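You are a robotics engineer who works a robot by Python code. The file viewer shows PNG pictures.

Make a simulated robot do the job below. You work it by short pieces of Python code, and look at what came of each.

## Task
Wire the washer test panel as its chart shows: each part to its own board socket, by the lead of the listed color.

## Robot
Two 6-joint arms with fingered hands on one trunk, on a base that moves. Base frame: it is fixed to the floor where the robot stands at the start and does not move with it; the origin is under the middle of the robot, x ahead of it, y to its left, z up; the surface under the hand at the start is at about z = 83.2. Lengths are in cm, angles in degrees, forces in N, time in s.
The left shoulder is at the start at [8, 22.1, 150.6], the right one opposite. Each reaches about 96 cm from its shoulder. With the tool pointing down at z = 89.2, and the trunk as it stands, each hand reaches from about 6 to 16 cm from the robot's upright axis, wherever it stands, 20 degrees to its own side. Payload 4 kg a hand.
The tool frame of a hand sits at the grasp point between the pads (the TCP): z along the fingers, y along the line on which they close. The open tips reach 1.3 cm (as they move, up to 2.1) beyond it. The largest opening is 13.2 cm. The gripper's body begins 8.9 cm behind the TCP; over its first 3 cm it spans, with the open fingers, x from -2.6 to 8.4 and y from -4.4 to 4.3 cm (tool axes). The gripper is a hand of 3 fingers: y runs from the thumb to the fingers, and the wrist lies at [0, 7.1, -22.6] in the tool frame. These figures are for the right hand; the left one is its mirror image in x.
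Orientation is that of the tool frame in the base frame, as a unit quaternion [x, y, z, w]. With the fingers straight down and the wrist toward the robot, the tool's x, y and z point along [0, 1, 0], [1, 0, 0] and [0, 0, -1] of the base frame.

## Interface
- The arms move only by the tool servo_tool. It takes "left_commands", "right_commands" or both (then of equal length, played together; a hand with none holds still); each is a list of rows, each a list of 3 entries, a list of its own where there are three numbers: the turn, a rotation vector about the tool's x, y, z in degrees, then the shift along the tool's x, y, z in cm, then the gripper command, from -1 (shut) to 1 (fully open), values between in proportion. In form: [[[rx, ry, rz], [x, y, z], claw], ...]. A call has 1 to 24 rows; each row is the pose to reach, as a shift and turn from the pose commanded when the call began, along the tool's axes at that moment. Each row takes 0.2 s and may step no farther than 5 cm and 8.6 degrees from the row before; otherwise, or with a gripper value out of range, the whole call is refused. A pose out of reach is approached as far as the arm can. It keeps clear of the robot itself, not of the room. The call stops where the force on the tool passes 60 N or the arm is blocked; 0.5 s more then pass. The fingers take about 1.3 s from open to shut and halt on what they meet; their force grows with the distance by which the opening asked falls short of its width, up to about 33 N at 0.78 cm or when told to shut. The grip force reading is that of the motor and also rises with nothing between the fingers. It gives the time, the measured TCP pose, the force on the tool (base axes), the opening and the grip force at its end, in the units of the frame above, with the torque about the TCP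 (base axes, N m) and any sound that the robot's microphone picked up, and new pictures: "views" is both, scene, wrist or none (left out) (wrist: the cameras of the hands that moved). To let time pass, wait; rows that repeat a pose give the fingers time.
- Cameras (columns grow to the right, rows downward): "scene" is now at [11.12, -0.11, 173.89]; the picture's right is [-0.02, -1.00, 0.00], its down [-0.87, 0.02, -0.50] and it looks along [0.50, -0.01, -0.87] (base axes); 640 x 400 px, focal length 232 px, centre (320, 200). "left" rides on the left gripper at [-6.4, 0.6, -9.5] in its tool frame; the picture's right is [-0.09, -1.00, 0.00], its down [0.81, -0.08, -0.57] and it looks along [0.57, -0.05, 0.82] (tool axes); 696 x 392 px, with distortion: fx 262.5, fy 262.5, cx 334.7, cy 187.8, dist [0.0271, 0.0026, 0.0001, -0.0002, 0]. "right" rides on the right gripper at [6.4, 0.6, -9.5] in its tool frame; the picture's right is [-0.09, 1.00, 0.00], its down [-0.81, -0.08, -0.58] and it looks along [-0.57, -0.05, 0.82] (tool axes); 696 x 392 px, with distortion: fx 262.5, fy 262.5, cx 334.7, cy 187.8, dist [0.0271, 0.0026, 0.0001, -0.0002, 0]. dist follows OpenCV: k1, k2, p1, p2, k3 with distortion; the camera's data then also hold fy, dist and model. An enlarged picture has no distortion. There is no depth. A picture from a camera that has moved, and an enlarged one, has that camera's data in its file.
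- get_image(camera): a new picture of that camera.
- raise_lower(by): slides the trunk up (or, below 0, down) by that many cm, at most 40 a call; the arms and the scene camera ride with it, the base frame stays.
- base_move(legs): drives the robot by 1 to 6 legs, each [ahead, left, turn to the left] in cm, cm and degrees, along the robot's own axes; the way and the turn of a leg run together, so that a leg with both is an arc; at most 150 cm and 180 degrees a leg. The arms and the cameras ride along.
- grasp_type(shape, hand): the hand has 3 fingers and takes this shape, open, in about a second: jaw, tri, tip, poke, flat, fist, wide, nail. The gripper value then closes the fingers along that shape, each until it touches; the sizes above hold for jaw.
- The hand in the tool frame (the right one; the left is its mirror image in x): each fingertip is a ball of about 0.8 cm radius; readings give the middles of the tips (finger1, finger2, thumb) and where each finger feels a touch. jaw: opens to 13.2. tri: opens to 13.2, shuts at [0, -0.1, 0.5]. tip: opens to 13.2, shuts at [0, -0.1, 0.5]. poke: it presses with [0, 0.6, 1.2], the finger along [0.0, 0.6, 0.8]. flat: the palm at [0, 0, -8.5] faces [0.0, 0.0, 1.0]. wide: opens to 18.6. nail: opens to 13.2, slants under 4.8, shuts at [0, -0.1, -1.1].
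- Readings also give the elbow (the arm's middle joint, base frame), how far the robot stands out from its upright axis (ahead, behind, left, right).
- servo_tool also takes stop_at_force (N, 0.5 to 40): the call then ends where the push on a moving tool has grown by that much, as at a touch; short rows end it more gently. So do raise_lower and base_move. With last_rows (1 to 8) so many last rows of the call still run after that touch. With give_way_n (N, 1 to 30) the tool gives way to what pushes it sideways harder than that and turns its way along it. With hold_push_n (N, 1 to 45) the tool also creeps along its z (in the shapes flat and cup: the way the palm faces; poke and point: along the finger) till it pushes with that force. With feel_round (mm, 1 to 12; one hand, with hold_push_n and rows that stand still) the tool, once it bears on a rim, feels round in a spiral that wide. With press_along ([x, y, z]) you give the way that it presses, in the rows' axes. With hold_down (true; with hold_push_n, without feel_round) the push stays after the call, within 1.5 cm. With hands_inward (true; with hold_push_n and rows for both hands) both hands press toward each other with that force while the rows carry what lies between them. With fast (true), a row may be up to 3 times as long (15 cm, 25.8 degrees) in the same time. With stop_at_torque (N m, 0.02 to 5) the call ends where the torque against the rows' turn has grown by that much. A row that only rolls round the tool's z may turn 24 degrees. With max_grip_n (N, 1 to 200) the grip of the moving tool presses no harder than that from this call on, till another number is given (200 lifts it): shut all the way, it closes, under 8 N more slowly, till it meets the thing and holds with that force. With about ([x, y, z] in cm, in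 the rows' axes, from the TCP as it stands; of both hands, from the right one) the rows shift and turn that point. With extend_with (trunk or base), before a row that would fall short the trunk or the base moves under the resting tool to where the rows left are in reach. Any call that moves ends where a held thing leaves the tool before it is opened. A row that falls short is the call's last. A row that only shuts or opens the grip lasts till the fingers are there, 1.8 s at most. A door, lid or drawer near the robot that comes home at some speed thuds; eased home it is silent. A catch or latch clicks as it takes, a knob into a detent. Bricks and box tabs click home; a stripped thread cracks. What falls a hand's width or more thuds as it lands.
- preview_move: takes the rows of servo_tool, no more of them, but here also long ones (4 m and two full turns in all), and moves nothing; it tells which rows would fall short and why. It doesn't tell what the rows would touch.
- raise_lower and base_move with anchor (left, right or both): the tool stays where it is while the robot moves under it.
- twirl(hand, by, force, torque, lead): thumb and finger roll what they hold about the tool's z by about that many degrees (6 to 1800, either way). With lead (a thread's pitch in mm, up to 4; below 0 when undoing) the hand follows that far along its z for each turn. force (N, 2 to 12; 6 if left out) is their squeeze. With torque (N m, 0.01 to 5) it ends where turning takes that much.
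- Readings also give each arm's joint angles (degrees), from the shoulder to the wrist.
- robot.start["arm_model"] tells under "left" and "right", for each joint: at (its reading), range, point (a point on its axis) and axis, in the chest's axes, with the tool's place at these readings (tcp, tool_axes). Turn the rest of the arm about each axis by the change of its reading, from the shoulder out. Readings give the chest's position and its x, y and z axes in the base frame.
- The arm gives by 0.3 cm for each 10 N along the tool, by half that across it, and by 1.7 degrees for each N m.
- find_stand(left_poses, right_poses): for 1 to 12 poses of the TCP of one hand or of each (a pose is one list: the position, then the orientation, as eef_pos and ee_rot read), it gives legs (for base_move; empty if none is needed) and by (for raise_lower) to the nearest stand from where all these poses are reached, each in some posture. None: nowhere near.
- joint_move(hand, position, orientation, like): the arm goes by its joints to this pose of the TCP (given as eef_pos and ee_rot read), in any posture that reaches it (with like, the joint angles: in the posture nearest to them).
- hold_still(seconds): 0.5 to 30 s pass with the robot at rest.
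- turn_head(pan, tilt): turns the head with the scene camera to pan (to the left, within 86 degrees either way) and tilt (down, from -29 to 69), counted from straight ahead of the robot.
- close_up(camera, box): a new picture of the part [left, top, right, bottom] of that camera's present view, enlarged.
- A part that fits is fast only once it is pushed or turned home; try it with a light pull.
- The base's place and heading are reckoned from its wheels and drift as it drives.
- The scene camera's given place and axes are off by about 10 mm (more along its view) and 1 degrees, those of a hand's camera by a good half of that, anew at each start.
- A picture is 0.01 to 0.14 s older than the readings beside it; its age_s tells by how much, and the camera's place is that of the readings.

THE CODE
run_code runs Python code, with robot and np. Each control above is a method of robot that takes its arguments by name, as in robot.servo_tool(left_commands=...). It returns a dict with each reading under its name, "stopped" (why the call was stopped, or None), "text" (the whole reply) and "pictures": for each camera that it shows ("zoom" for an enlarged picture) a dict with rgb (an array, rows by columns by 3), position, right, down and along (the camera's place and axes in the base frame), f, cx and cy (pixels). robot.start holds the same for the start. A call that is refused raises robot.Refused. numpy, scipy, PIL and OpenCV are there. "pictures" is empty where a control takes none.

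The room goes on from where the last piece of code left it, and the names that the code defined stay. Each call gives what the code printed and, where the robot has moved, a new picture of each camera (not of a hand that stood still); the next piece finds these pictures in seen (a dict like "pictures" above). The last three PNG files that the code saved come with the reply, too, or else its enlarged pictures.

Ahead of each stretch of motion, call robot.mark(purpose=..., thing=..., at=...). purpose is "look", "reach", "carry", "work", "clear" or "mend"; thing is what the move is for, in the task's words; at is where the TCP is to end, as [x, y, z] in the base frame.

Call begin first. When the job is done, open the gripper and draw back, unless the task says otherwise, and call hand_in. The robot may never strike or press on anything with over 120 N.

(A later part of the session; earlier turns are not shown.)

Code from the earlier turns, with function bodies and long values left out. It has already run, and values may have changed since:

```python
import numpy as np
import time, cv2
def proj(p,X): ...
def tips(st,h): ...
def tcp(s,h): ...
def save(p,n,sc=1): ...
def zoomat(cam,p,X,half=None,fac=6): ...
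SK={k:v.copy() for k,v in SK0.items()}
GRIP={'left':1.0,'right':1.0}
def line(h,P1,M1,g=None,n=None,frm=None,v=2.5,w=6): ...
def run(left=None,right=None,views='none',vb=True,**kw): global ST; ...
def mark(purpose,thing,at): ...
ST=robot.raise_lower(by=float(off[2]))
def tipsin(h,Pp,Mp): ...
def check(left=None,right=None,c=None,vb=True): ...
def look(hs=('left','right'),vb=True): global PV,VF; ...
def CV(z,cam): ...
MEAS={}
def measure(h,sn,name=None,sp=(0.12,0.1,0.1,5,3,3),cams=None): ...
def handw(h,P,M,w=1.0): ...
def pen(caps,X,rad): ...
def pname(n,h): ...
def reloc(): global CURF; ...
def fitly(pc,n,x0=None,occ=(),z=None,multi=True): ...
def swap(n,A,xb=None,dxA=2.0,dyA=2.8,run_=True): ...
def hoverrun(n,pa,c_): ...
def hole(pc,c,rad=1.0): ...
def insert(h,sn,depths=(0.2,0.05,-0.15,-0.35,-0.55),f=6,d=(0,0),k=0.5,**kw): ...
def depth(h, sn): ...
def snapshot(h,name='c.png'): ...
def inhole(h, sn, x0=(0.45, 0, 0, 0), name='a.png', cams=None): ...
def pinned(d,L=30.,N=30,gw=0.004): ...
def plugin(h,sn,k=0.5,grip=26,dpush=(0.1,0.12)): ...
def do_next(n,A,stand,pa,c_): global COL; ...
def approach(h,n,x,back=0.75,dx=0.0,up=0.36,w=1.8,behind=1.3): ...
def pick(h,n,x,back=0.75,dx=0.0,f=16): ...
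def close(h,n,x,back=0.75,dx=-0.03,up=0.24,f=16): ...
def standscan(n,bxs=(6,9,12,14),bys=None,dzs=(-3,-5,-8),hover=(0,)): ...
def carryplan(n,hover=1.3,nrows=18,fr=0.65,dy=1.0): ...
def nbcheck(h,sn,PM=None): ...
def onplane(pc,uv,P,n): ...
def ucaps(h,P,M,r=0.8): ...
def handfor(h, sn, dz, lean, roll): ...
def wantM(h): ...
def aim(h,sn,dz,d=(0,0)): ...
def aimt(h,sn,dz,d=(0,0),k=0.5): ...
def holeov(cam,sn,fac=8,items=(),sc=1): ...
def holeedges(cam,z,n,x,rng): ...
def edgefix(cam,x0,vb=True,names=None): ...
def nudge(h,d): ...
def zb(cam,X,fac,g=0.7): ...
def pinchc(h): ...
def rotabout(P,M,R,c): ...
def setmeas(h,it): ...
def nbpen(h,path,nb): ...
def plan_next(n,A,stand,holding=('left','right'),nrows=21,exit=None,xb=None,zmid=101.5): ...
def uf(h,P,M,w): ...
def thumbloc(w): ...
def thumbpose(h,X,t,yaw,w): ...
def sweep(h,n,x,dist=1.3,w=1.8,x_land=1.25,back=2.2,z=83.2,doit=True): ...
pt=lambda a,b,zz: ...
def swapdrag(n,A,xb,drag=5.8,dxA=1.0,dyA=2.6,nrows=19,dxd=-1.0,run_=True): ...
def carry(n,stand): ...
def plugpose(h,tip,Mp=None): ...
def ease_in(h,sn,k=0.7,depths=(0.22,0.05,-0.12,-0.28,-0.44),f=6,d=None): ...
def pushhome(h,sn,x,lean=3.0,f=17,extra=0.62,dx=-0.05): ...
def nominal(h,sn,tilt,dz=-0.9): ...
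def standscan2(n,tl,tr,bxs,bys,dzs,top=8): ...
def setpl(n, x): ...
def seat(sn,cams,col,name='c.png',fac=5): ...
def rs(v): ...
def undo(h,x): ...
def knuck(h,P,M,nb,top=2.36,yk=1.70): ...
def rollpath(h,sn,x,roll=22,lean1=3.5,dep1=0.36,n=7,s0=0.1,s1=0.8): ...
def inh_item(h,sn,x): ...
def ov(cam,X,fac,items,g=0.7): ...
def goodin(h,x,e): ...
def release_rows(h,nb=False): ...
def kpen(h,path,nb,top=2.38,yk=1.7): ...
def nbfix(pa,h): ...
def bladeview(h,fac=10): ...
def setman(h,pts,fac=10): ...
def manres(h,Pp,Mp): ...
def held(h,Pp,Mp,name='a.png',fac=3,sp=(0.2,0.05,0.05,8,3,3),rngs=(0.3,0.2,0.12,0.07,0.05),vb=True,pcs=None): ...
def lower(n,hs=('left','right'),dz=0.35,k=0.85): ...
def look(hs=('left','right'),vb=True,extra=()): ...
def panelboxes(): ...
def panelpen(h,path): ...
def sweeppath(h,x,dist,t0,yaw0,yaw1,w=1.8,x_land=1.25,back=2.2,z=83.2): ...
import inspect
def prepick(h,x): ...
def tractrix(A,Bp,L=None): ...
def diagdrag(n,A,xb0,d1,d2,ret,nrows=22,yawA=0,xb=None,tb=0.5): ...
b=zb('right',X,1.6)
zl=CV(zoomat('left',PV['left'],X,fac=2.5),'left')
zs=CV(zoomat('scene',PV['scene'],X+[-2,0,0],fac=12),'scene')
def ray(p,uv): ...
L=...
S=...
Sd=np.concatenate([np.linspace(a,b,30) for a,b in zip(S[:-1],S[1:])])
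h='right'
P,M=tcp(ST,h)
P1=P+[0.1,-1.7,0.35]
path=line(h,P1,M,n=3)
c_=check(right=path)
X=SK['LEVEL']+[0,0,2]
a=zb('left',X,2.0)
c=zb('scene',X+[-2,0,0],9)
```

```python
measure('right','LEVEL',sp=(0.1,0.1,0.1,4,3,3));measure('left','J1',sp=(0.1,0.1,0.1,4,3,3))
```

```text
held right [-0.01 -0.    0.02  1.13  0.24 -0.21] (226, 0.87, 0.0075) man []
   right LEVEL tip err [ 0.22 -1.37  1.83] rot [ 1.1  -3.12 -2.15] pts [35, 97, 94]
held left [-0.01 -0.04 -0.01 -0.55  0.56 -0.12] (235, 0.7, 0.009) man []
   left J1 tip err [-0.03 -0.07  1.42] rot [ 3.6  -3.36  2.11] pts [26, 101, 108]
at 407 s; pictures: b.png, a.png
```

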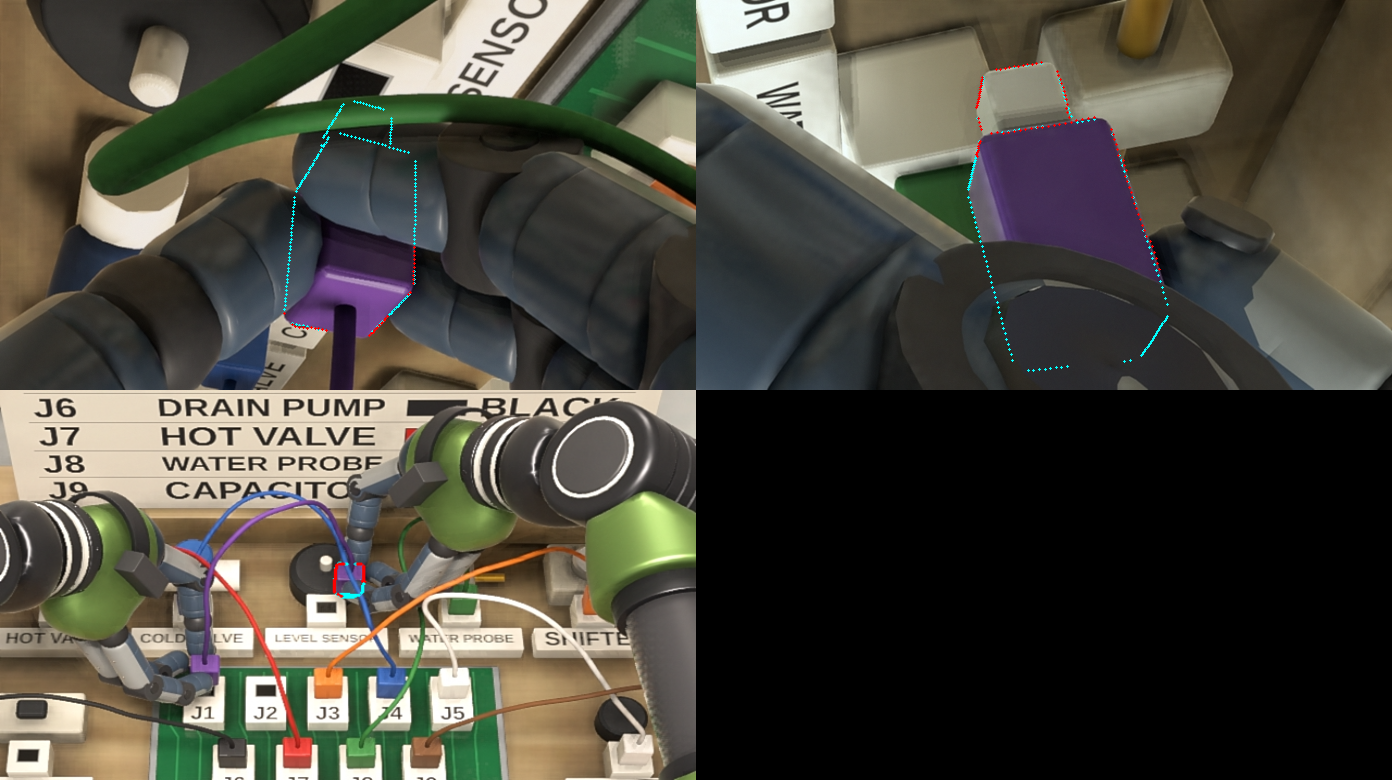

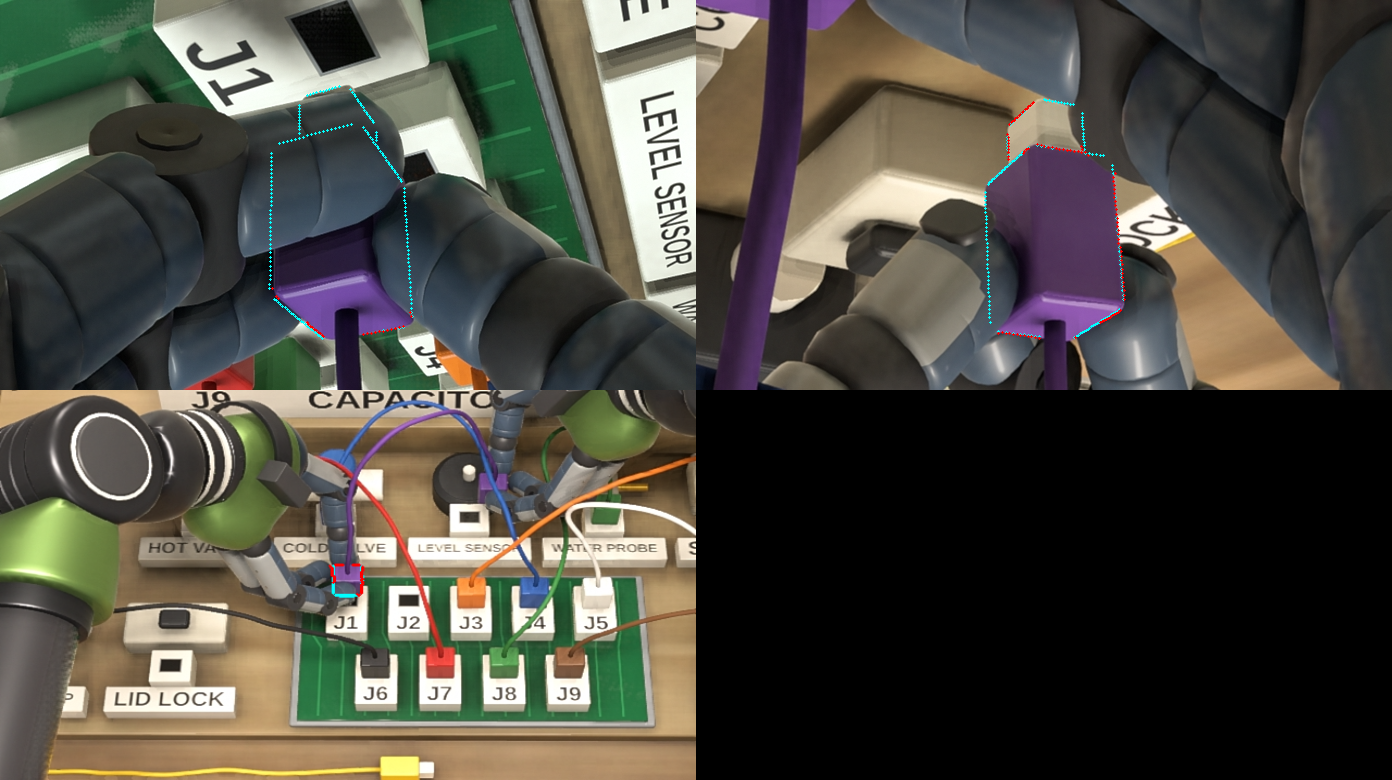

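```python
zl=CV(zoomat('left',PV['left'],X,fac=2.0),'left');zs=CV(zoomat('scene',PV['scene'],X+[-2,0,0],fac=9),'scene')
o1,d1=ray(zl,np.array([596,190])/1.3*[1,zl['rgb'].shape[0]/390]);o2,d2=ray(zs,np.array([447,648-507])/1.3*[zs['rgb'].shape[1]/696,zs['rgb'].shape[0]/390])
t=np.linalg.lstsq(np.c_[d1,-d2],o2-o1,rcond=None)[0];N=o1+d1*t[0];print(N,np.linalg.norm(N-o2-d2*t[1]))
P,M=plugpose('right',SK['LEVEL']+[0,0,-0.9]);caps=handw('right',P,M,1.0)
print(pen(caps,np.array([N,N-[0,0,0.5],N-[0,0,1]]),0.4))
o=lower('purple')
```

```text
[76.63  7.1  86.67] 0.03705249682403057
(np.float64(-0.7763022081096711), 't1', np.float64(86.67095069139684))
(15.8, 6.9, np.True_)
t 407.6 stopped None
  left [66.71 15.86 88.71] F [0.3, 0.0, 0.0] T [0.02, -0.01, 0.01] w 0.62 gf 7.5 q [-4.4, 7.7, 0.0, 82.4, 41.1, -60.1, 154.3]
  right [73.52  6.15 88.44] F [0.5, -1.0, 0.1] T [0.03, -0.02, 0.01] w 0.89 gf 6.8 q [-8.2, 17.3, 0.0, 69.2, 39.4, -51.5, 155.6]
  > left_touch: [-, [0.92, 0.73, 0.6], [0.34, -0.47, 0.35]]
  > right_touch: [-, [-0.95, 0.72, 0.45], [-0.29, -0.63, 0.24]]
  > left joints allow a turn about the tool's z of: [110.0, -10.0]
  > right joints allow a turn about the tool's z of: [10.0, -90.0]
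  err left [0.05 0.04 0.  ] [-0.13  0.25 -0.16]
  err right [ 0.08 -0.19 -0.37] [ 0.03 -0.33  0.18]
left edgefix [ 0.   -0.02  0.04  0.06 -0.04  0.06] {'LEVEL': 17, 'J1': 21} med 0.003
right edgefix [-0.06 -0.08  0.02 -0.13  0.09  0.01] {'J1': 12} med 0.005
held left [ 0.    0.03  0.02  0.2  -0.07  0.62] (250, 0.74, 0.0099) man []
   left J1 tip err [ 0.   -0.03  0.33] rot [ 3.28 -0.31 -0.42] pts [25, 134, 91]
held right [-0.01 -0.08  0.01 -0.12 -0.62 -0.71] (262, 0.81, 0.0076) man []
   right LEVEL tip err [ 0.03 -0.04  0.24] rot [-2.53 -0.15  0.61] pts [37, 121, 104]
at 408 s; pictures: scene, right, left, a.png, b.png, c.png
```

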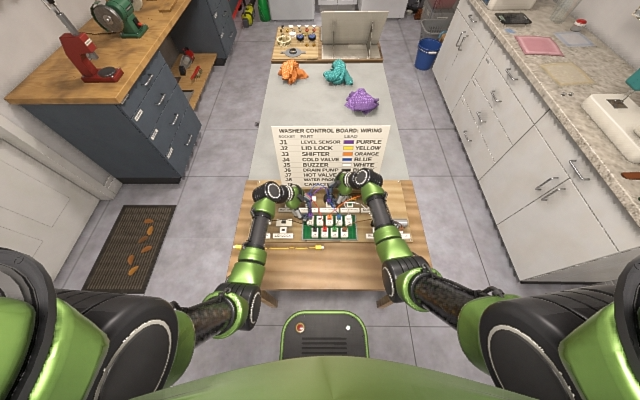

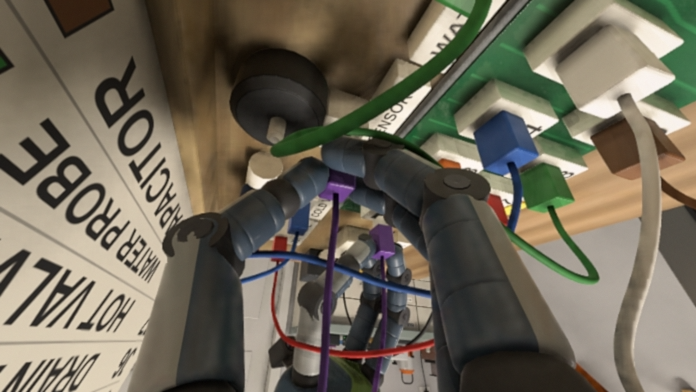

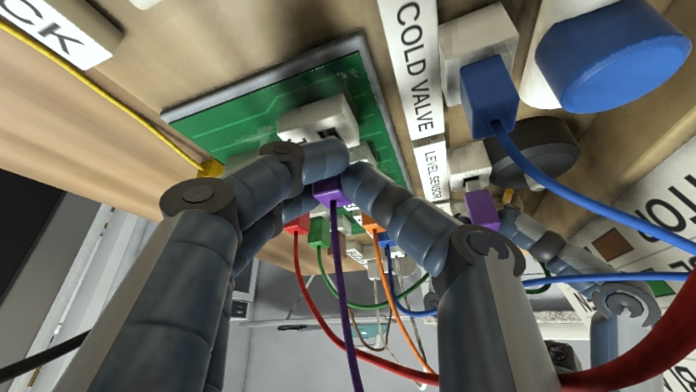

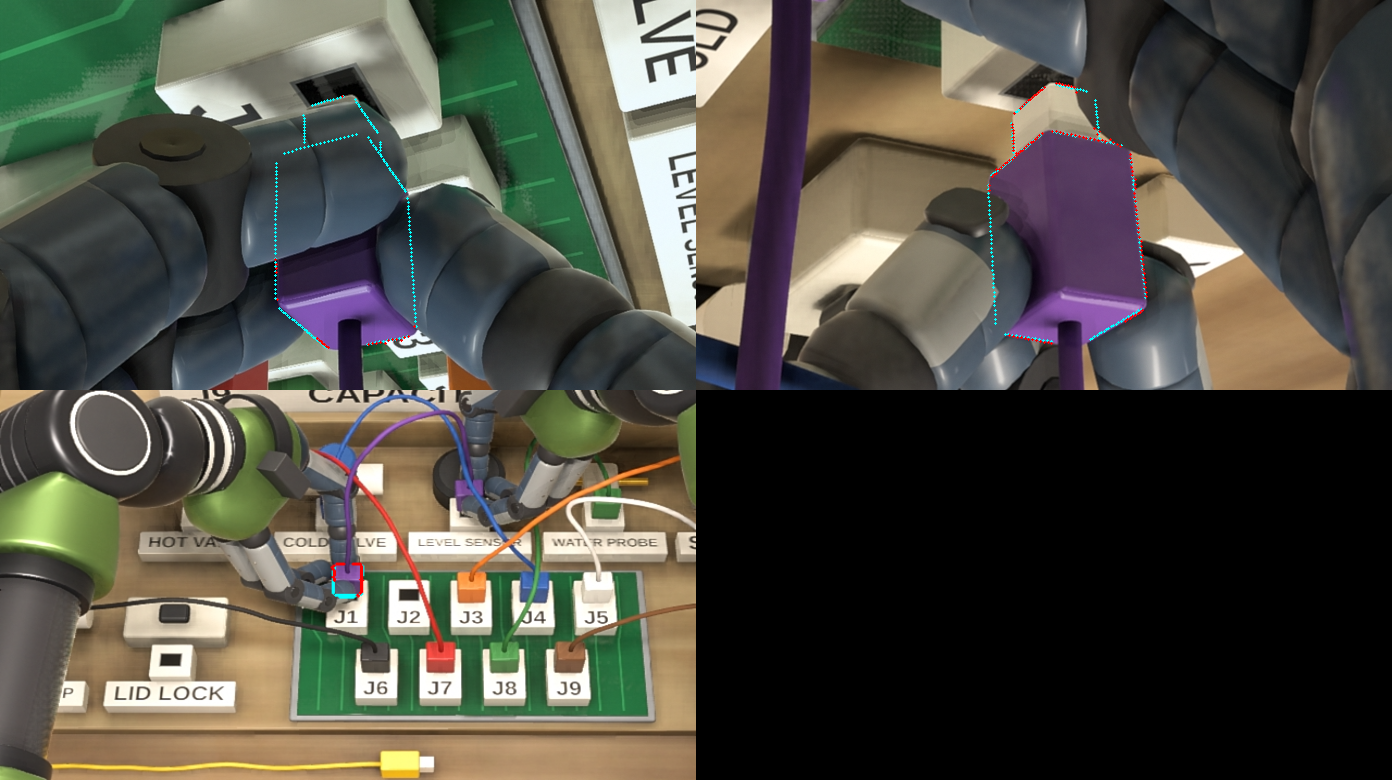

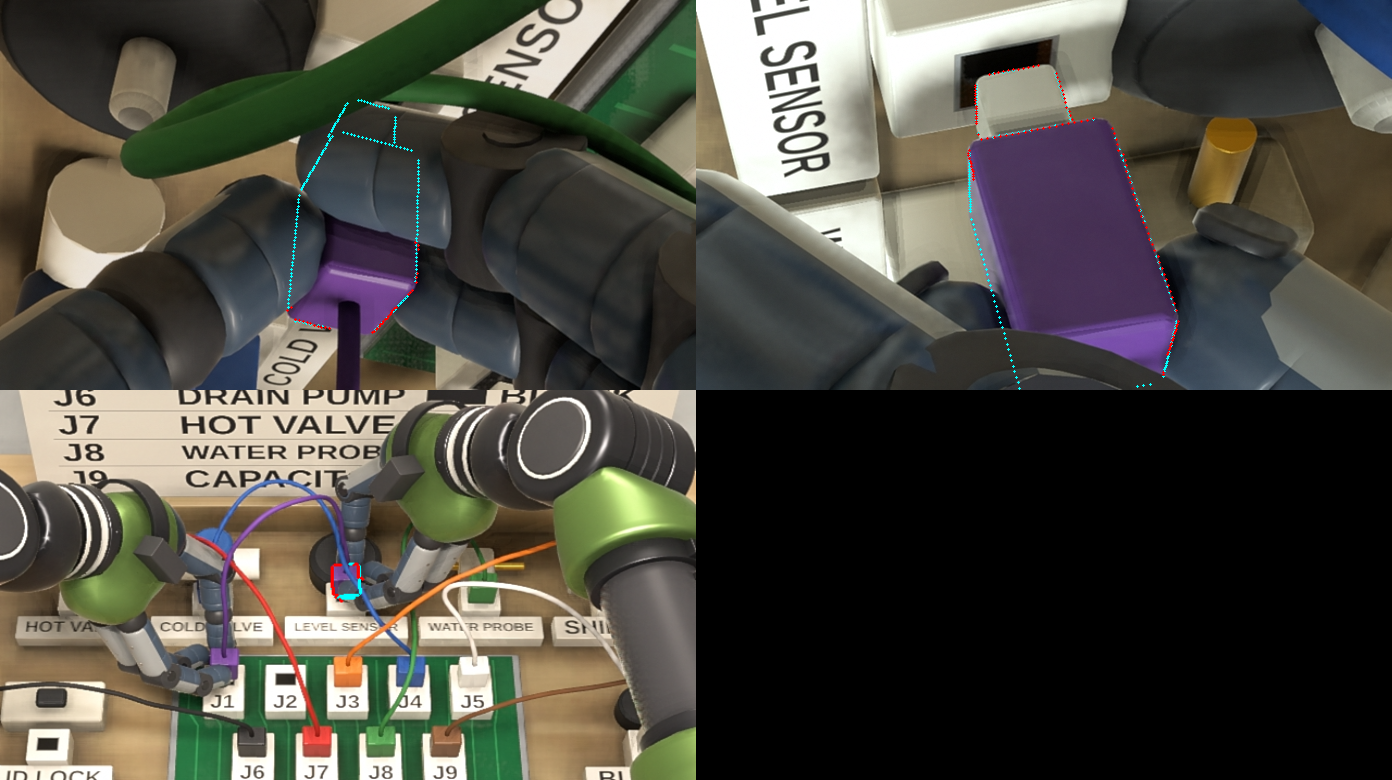

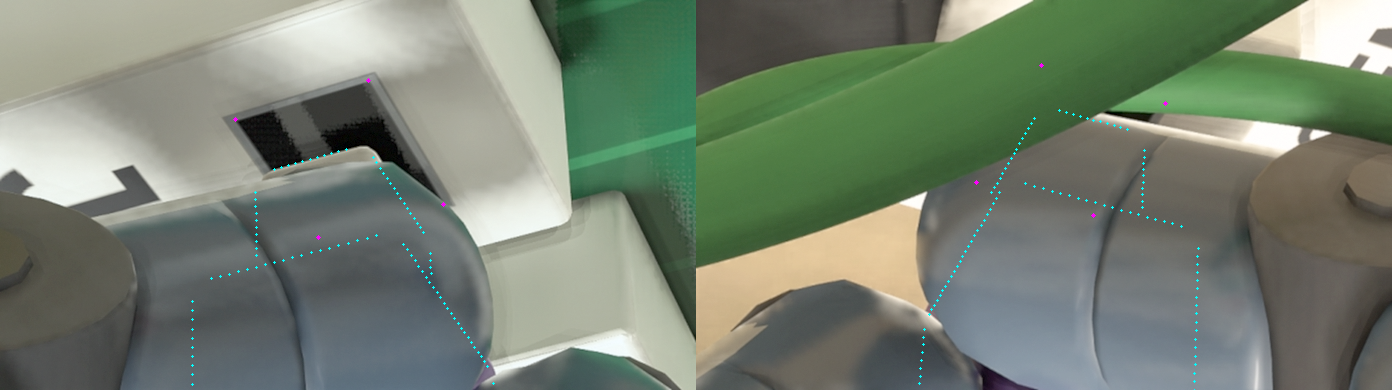

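```python
h,sn='right','LEVEL'
x,it,e=ease_in(h,sn,k=0.8,depths=(0.15,0.02,-0.14,-0.3,-0.46))
print(x,e,goodin(h,x,e))
if goodin(h,x,e): ok,x,it=pushhome(h,sn,x,f=25,extra=0.6);print(ok,x)
```

```text
t 409.3 stopped None
  right [73.62  6.26 88.28] F [-0.1, -1.1, 3.8] T [-0.02, 0.01, 0.03] w 0.78 gf 15.4 q [-8.5, 17.8, 0.0, 67.9, 38.9, -50.8, 155.9]
  > left_touch: [-, [0.91, 0.65, 0.46], [0.26, -0.48, 0.49]]
  > right_touch: [[0.78, -0.16, 1.08], [-0.92, 0.73, 0.51], [-0.32, -0.51, 0.32]]
  > right joints allow a turn about the tool's z of: [10.0, -80.0]
  err right [0.18 0.08 0.31] [0.11 0.3  0.12]
  by hand: tip [ 0.    0.11 -0.31] rot [-3.    0.26  0.19]
inhole LEVEL [ 0.12 -2.89  0.01 -0.47  0.07 -0.01] (266, 0.73, 0.0111)
[[ 0.64  1.73  0.14]
 [-1.34  0.26 -0.48]
 [ 1.26  0.29 -0.47]]
[ 0.12 -2.89  0.01 -0.47  0.07 -0.01] [ 0.    0.11 -0.31] False
at 409 s; pictures: scene, right, b.png
```

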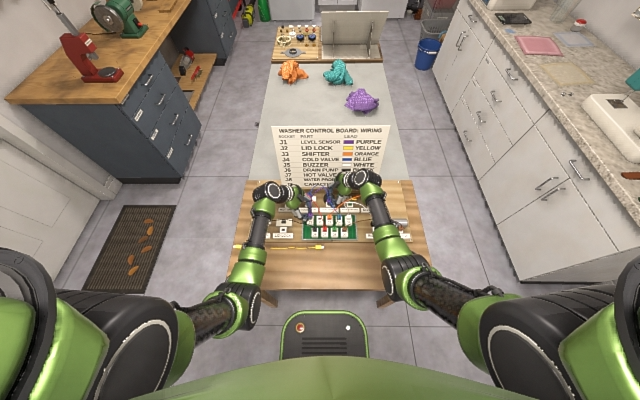

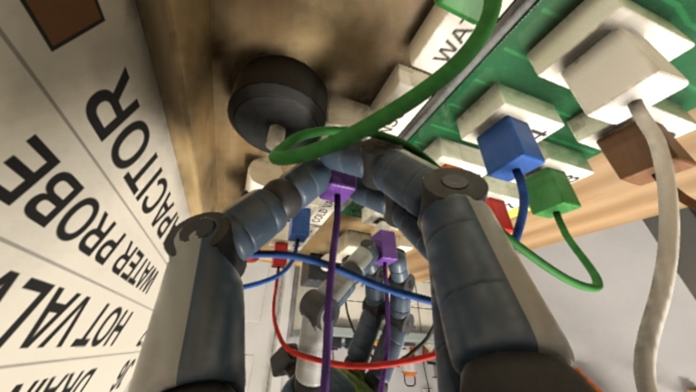

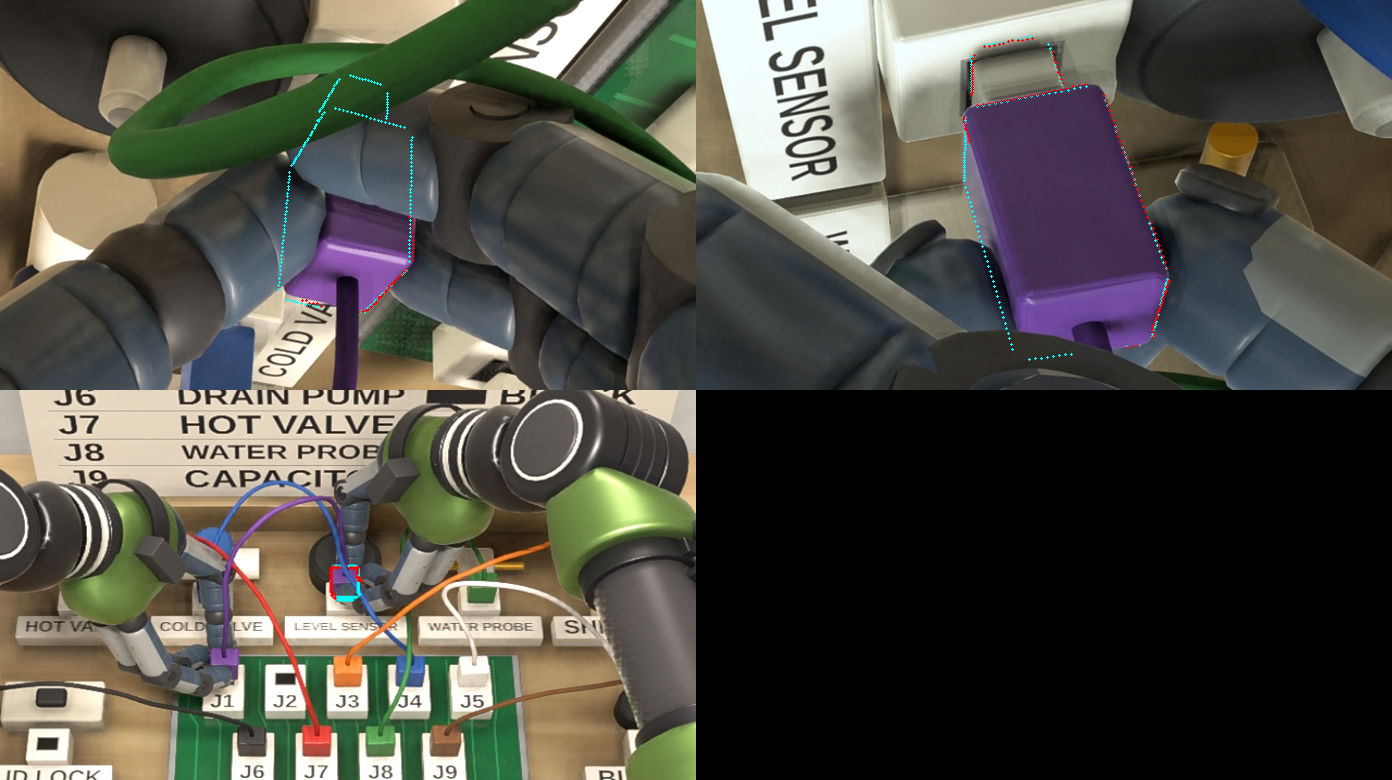

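```python
a=zb('left',SK[sn]+[0,0,0.3],12,g=0.8);b=holeov('left',sn,12,[it])
save(np.concatenate([a,cv2.resize(b,(696,390))],0),'a.png',1.3)
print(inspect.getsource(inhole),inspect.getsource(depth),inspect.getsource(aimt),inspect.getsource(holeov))
e2,rv2,q2=None,None,None
```

```text
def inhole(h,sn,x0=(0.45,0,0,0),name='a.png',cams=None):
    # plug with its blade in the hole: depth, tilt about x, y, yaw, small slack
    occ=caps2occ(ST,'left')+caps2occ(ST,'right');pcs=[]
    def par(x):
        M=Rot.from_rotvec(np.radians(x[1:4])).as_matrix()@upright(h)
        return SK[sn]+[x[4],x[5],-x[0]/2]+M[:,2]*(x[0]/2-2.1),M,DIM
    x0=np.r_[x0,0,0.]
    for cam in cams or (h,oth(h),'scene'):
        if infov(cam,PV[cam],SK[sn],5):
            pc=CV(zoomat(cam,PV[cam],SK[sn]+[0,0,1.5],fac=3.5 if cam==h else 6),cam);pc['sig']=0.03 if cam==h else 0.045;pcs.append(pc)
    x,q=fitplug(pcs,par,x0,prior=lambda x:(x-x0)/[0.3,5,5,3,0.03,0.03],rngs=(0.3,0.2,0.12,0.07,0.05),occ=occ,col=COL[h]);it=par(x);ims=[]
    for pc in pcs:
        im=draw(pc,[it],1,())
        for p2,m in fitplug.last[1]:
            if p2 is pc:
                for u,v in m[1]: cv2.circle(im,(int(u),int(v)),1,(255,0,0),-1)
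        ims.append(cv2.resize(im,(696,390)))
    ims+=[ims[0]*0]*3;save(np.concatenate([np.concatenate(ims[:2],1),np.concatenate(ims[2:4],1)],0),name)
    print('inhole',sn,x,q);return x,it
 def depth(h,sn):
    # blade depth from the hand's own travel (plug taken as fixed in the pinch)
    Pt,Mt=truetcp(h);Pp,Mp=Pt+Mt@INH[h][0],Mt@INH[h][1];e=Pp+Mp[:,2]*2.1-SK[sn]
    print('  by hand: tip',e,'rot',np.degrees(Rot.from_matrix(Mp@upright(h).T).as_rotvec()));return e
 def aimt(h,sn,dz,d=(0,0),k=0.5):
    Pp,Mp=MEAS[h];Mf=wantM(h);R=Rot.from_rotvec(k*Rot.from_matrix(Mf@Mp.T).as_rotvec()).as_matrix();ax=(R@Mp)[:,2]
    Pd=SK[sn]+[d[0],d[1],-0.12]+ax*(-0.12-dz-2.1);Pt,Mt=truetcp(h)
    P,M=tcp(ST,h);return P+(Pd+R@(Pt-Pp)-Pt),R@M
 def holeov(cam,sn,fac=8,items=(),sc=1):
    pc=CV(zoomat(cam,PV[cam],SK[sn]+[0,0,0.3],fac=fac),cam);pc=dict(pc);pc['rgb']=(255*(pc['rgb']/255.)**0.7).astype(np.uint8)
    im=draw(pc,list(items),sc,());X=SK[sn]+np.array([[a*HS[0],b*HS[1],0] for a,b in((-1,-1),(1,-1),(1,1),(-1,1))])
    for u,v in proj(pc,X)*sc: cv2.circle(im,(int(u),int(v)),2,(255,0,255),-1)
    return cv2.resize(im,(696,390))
at 409 s; pictures: a.png
```

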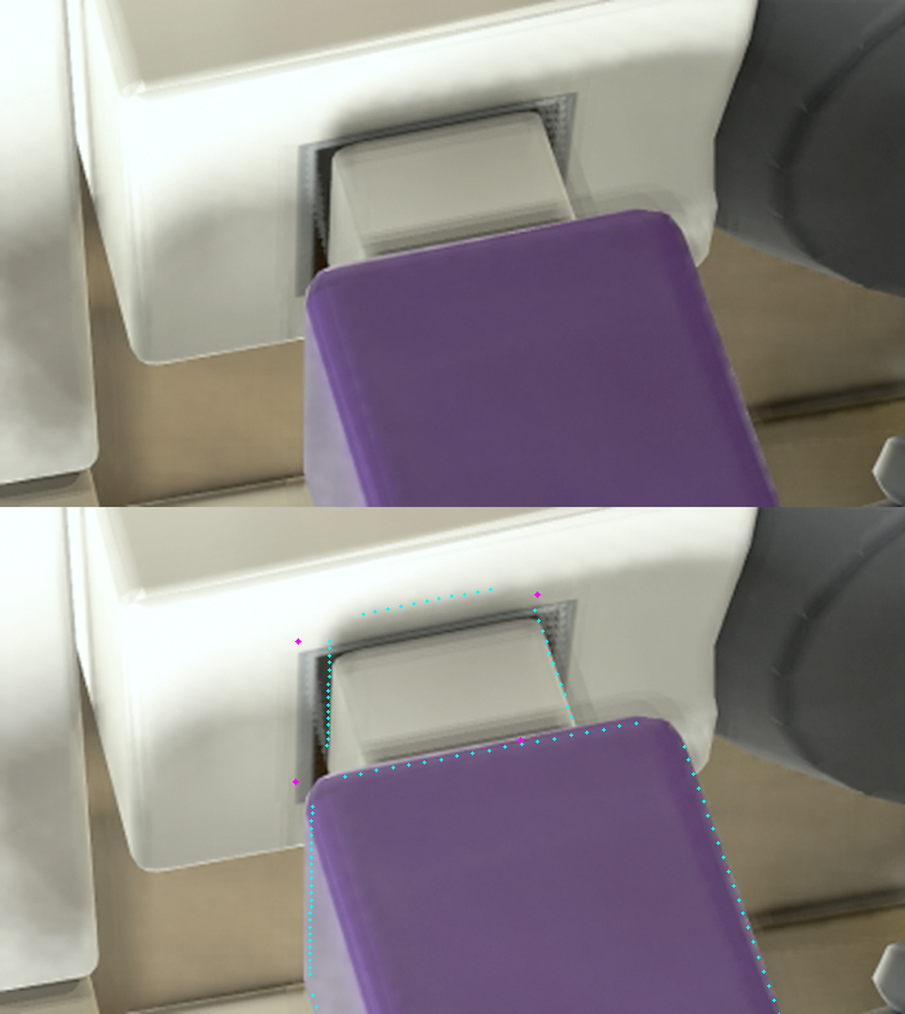

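```python
P,M=tcp(ST,h);path=[(P+d,M,GRIP[h]) for d in([0,-0.08,0.02],[0,-0.14,-0.03],[0,-0.14,-0.15],[0,-0.13,-0.28])]
mark('work','purple lead',path[-1][0]);r=run(right=path,stop_at_force=6)
look(vb=True,extra=('LEVEL',));e=depth(h,sn);x,it=inhole(h,sn,(0.25,-3,0,0),name='b.png');print(tipsin(h,*it[:2]))
a=zb('left',SK[sn]+[0,0,0.3],12,g=0.8);b=holeov('left',sn,12,[it])
save(np.concatenate([a,cv2.resize(b,(696,390))],1),'a.png')
```

```text
t 410.5 stopped None
  right [73.47  6.19 88.05] F [-1.0, 1.1, 5.5] T [0.08, 0.02, 0.02] w 0.65 gf 15.4 q [-8.3, 17.8, 0.0, 67.7, 39.2, -50.7, 155.6]
  > left_touch: [-, [0.91, 0.76, 0.5], [0.28, -0.52, 0.46]]
  > right_touch: [-, [-0.92, 0.82, 0.5], [-0.1, -0.39, 0.09]]
  > right joints allow a turn about the tool's z of: [10.0, -80.0]
  err right [-0.06 -0.02  0.25] [ 0.33 -0.05  0.17]
left edgefix [-0.03 -0.    0.1   0.04 -0.02 -0.04] {'J1': 22, 'LEVEL': 11} med 0.006
right edgefix [-0.05 -0.05  0.02 -0.07  0.09  0.01] {'J1': 21} med 0.005
  by hand: tip [-0.02 -0.01 -0.39] rot [-2.87  0.23  0.27]
inhole LEVEL [ 0.19  0.95 -2.91 -2.74  0.05 -0.01] (241, 0.69, 0.0075)
[[ 1.1   1.55  0.06]
 [-1.32  0.28 -0.62]
 [ 1.13  0.32 -0.53]]
at 411 s; pictures: scene, b.png, a.png
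```

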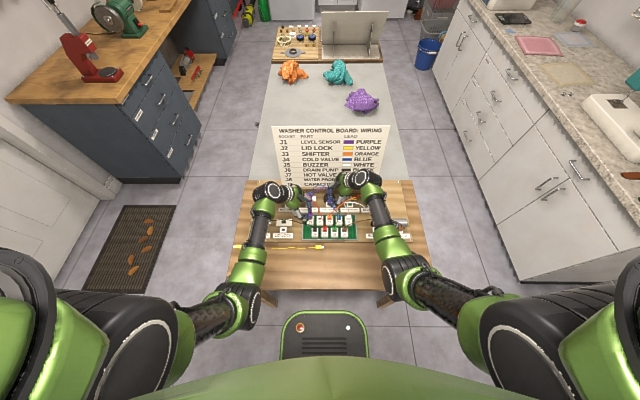

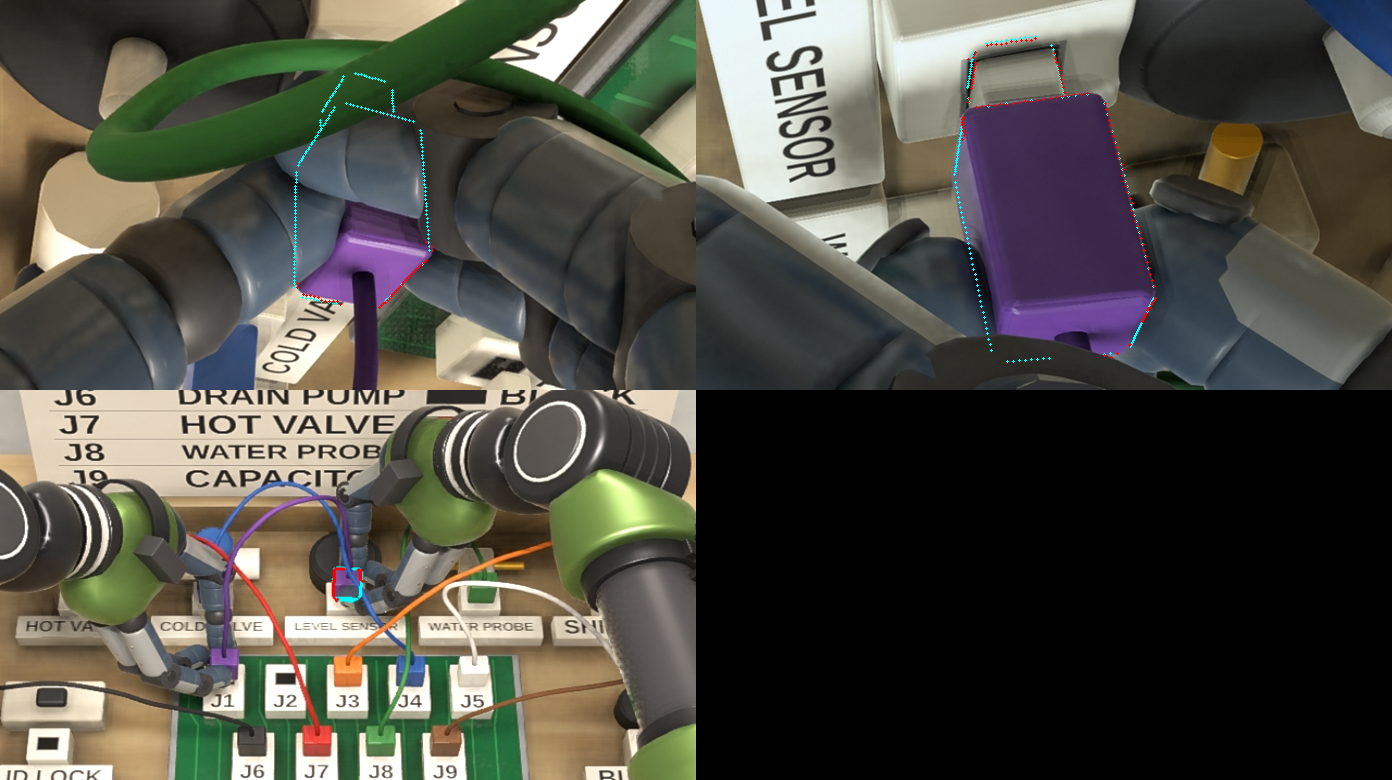

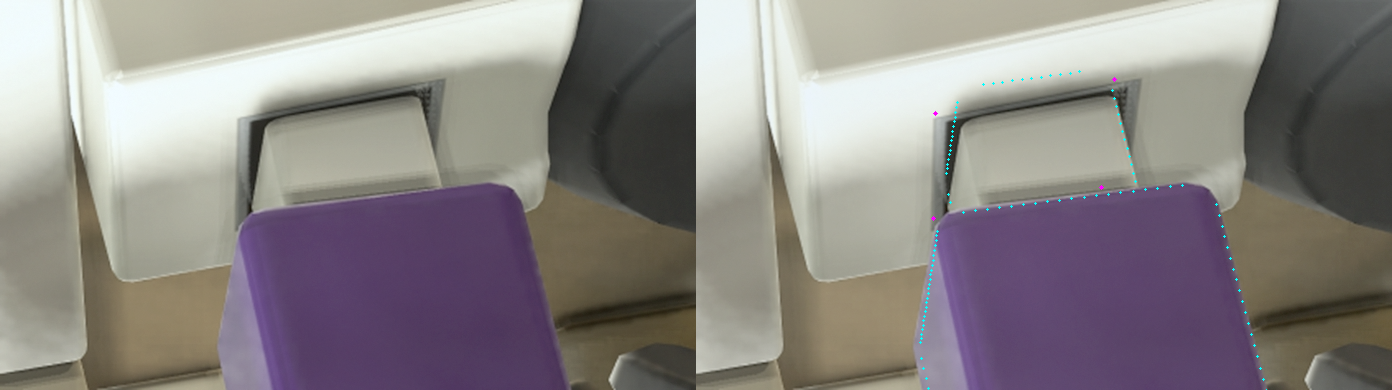

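```python
P,M=tcp(ST,h);path=[(P+d,M,GRIP[h]) for d in([0.05,0.09,0.0],[0.07,0.16,-0.06],[0.07,0.16,-0.16])]
mark('work','purple lead',path[-1][0]);r=run(right=path,stop_at_force=8,max_grip_n=24)
look(vb=True,extra=('LEVEL',));e=depth(h,sn);x,it=inhole(h,sn,(0.25,-3,0,0),name='b.png');print(tipsin(h,*it[:2]))
a=zb('left',SK[sn]+[0,0,0.3],12,g=0.8);b=zb('left',SK[sn]+[0,0,1.5],4,g=0.8)
save(np.concatenate([a,b],1),'a.png')
```

```text
t 411.5 stopped None
  right [73.63  6.19 87.88] F [-2.2, -1.0, 10.2] T [0.07, 0.12, 0.05] w 0.75 gf 23.6 q [-8.4, 18.2, 0.0, 66.9, 39.4, -50.4, 155.4]
  > left_touch: [-, [0.92, 0.77, 0.52], [0.31, -0.51, 0.43]]
  > right_touch: [-, [-0.93, 0.97, 0.4], [-0.07, -0.42, 0.17]]
  > right joints allow a turn about the tool's z of: [10.0, -80.0]
  err right [ 0.08 -0.19 -0.  ] [0.12 0.14 0.02]
left edgefix [-0.08 -0.01  0.13  0.07  0.08 -0.  ] {'J1': 22, 'LEVEL': 11} med 0.004
right edgefix [ 0.   -0.07  0.01 -0.11  0.02  0.03] {'J1': 21} med 0.005
  by hand: tip [ 0.15 -0.02 -0.43] rot [-2.79  0.21  0.26]
inhole LEVEL [ 0.24  0.33 -1.46 -1.55  0.02 -0.  ] (222, 0.67, 0.0098)
[[ 1.26  1.67 -0.12]
 [-1.25  0.29 -0.67]
 [ 1.18  0.42 -0.6 ]]
at 412 s; pictures: scene, b.png, a.png
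```

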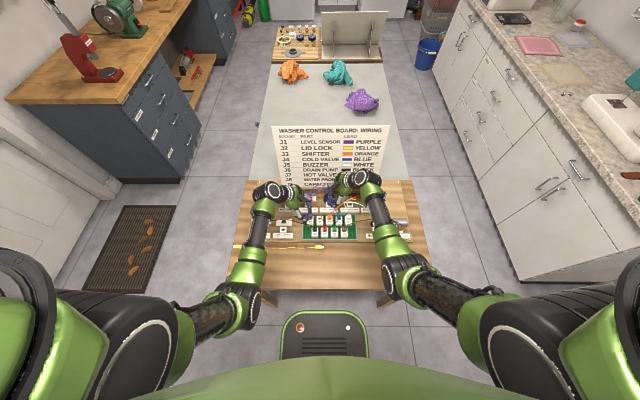

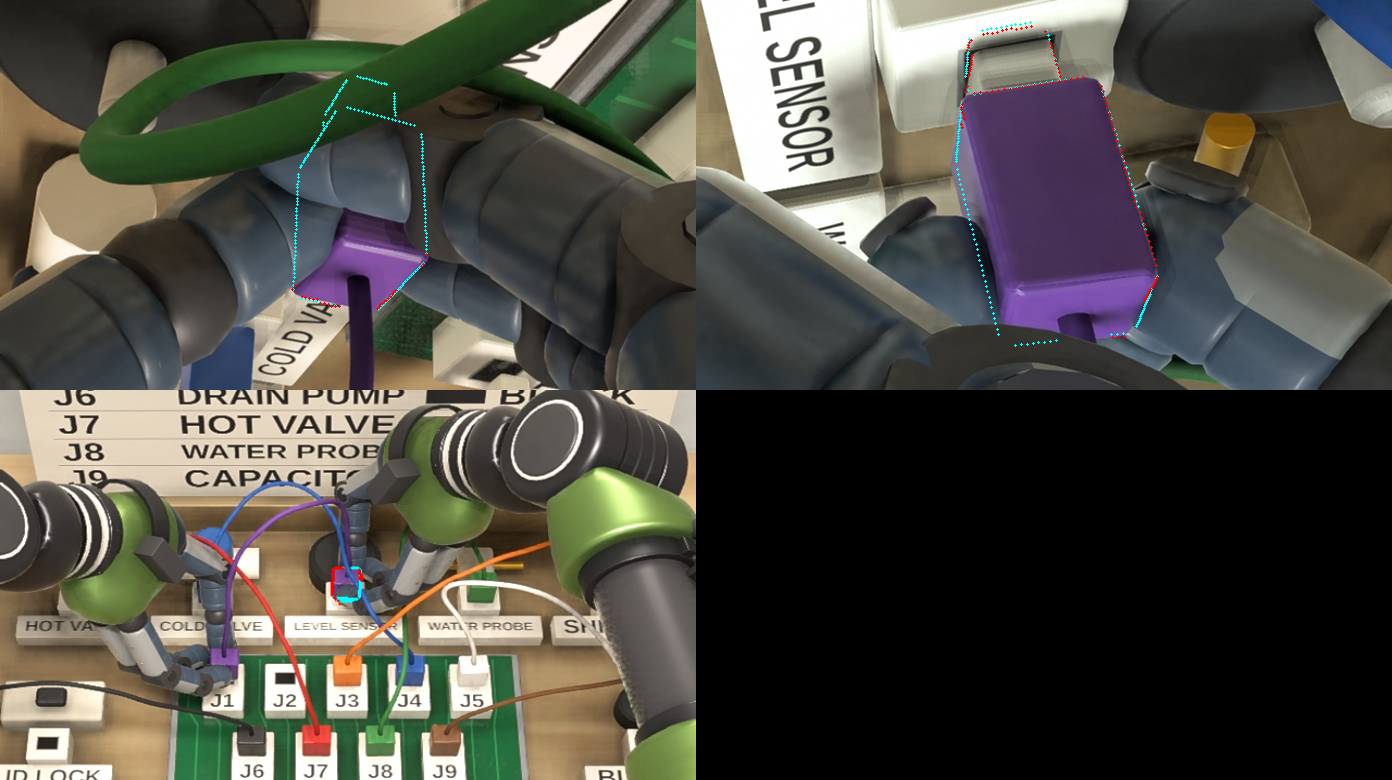

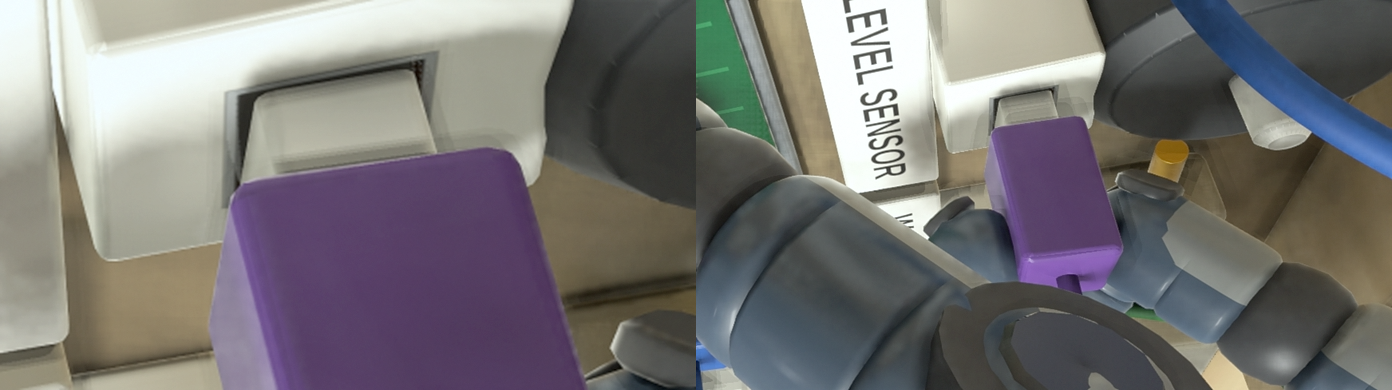

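```python
ok,x,it=pushhome(h,sn,x,f=25,extra=0.62,dx=-0.01);print(ok,x)
a=zb('left',SK[sn]+[0,0,0.3],12,g=0.8);b=zb('left',SK[sn]+[0,0,1.5],4,g=0.8)
save(np.concatenate([a,b],1),'a.png')
```

```text
push d [0.   0.05] 0.92
t 413.3 stopped None
  right [73.61  6.36 87.17] F [-1.0, -1.3, 13.2] T [0.06, 0.13, 0.08] w 0.75 gf 28.3 q [-8.4, 18.6, 0.0, 65.0, 40.3, -49.4, 154.1]
  > left_touch: [-, [0.84, 0.71, 0.51], [0.24, -0.44, 0.4]]
  > right_touch: [-, [-0.9, 0.95, 0.36], [-0.01, -0.33, 0.15]]
  > right joints allow a turn about the tool's z of: [10.0, -70.0]
  > heard: snap
  err right [0.01 0.09 0.  ] [0.11 0.05 0.09]
inhole LEVEL [ 0.91 -0.12 -1.61 -3.98  0.01 -0.02] (200, 0.81, 0.008)
[[ 1.23  1.46  0.07]
 [-1.33  0.2  -0.5 ]
 [ 1.17  0.32 -0.55]]
True [ 0.91 -0.12 -1.61 -3.98  0.01 -0.02]
at 414 s; pictures: scene, right, b.png, a.png
```

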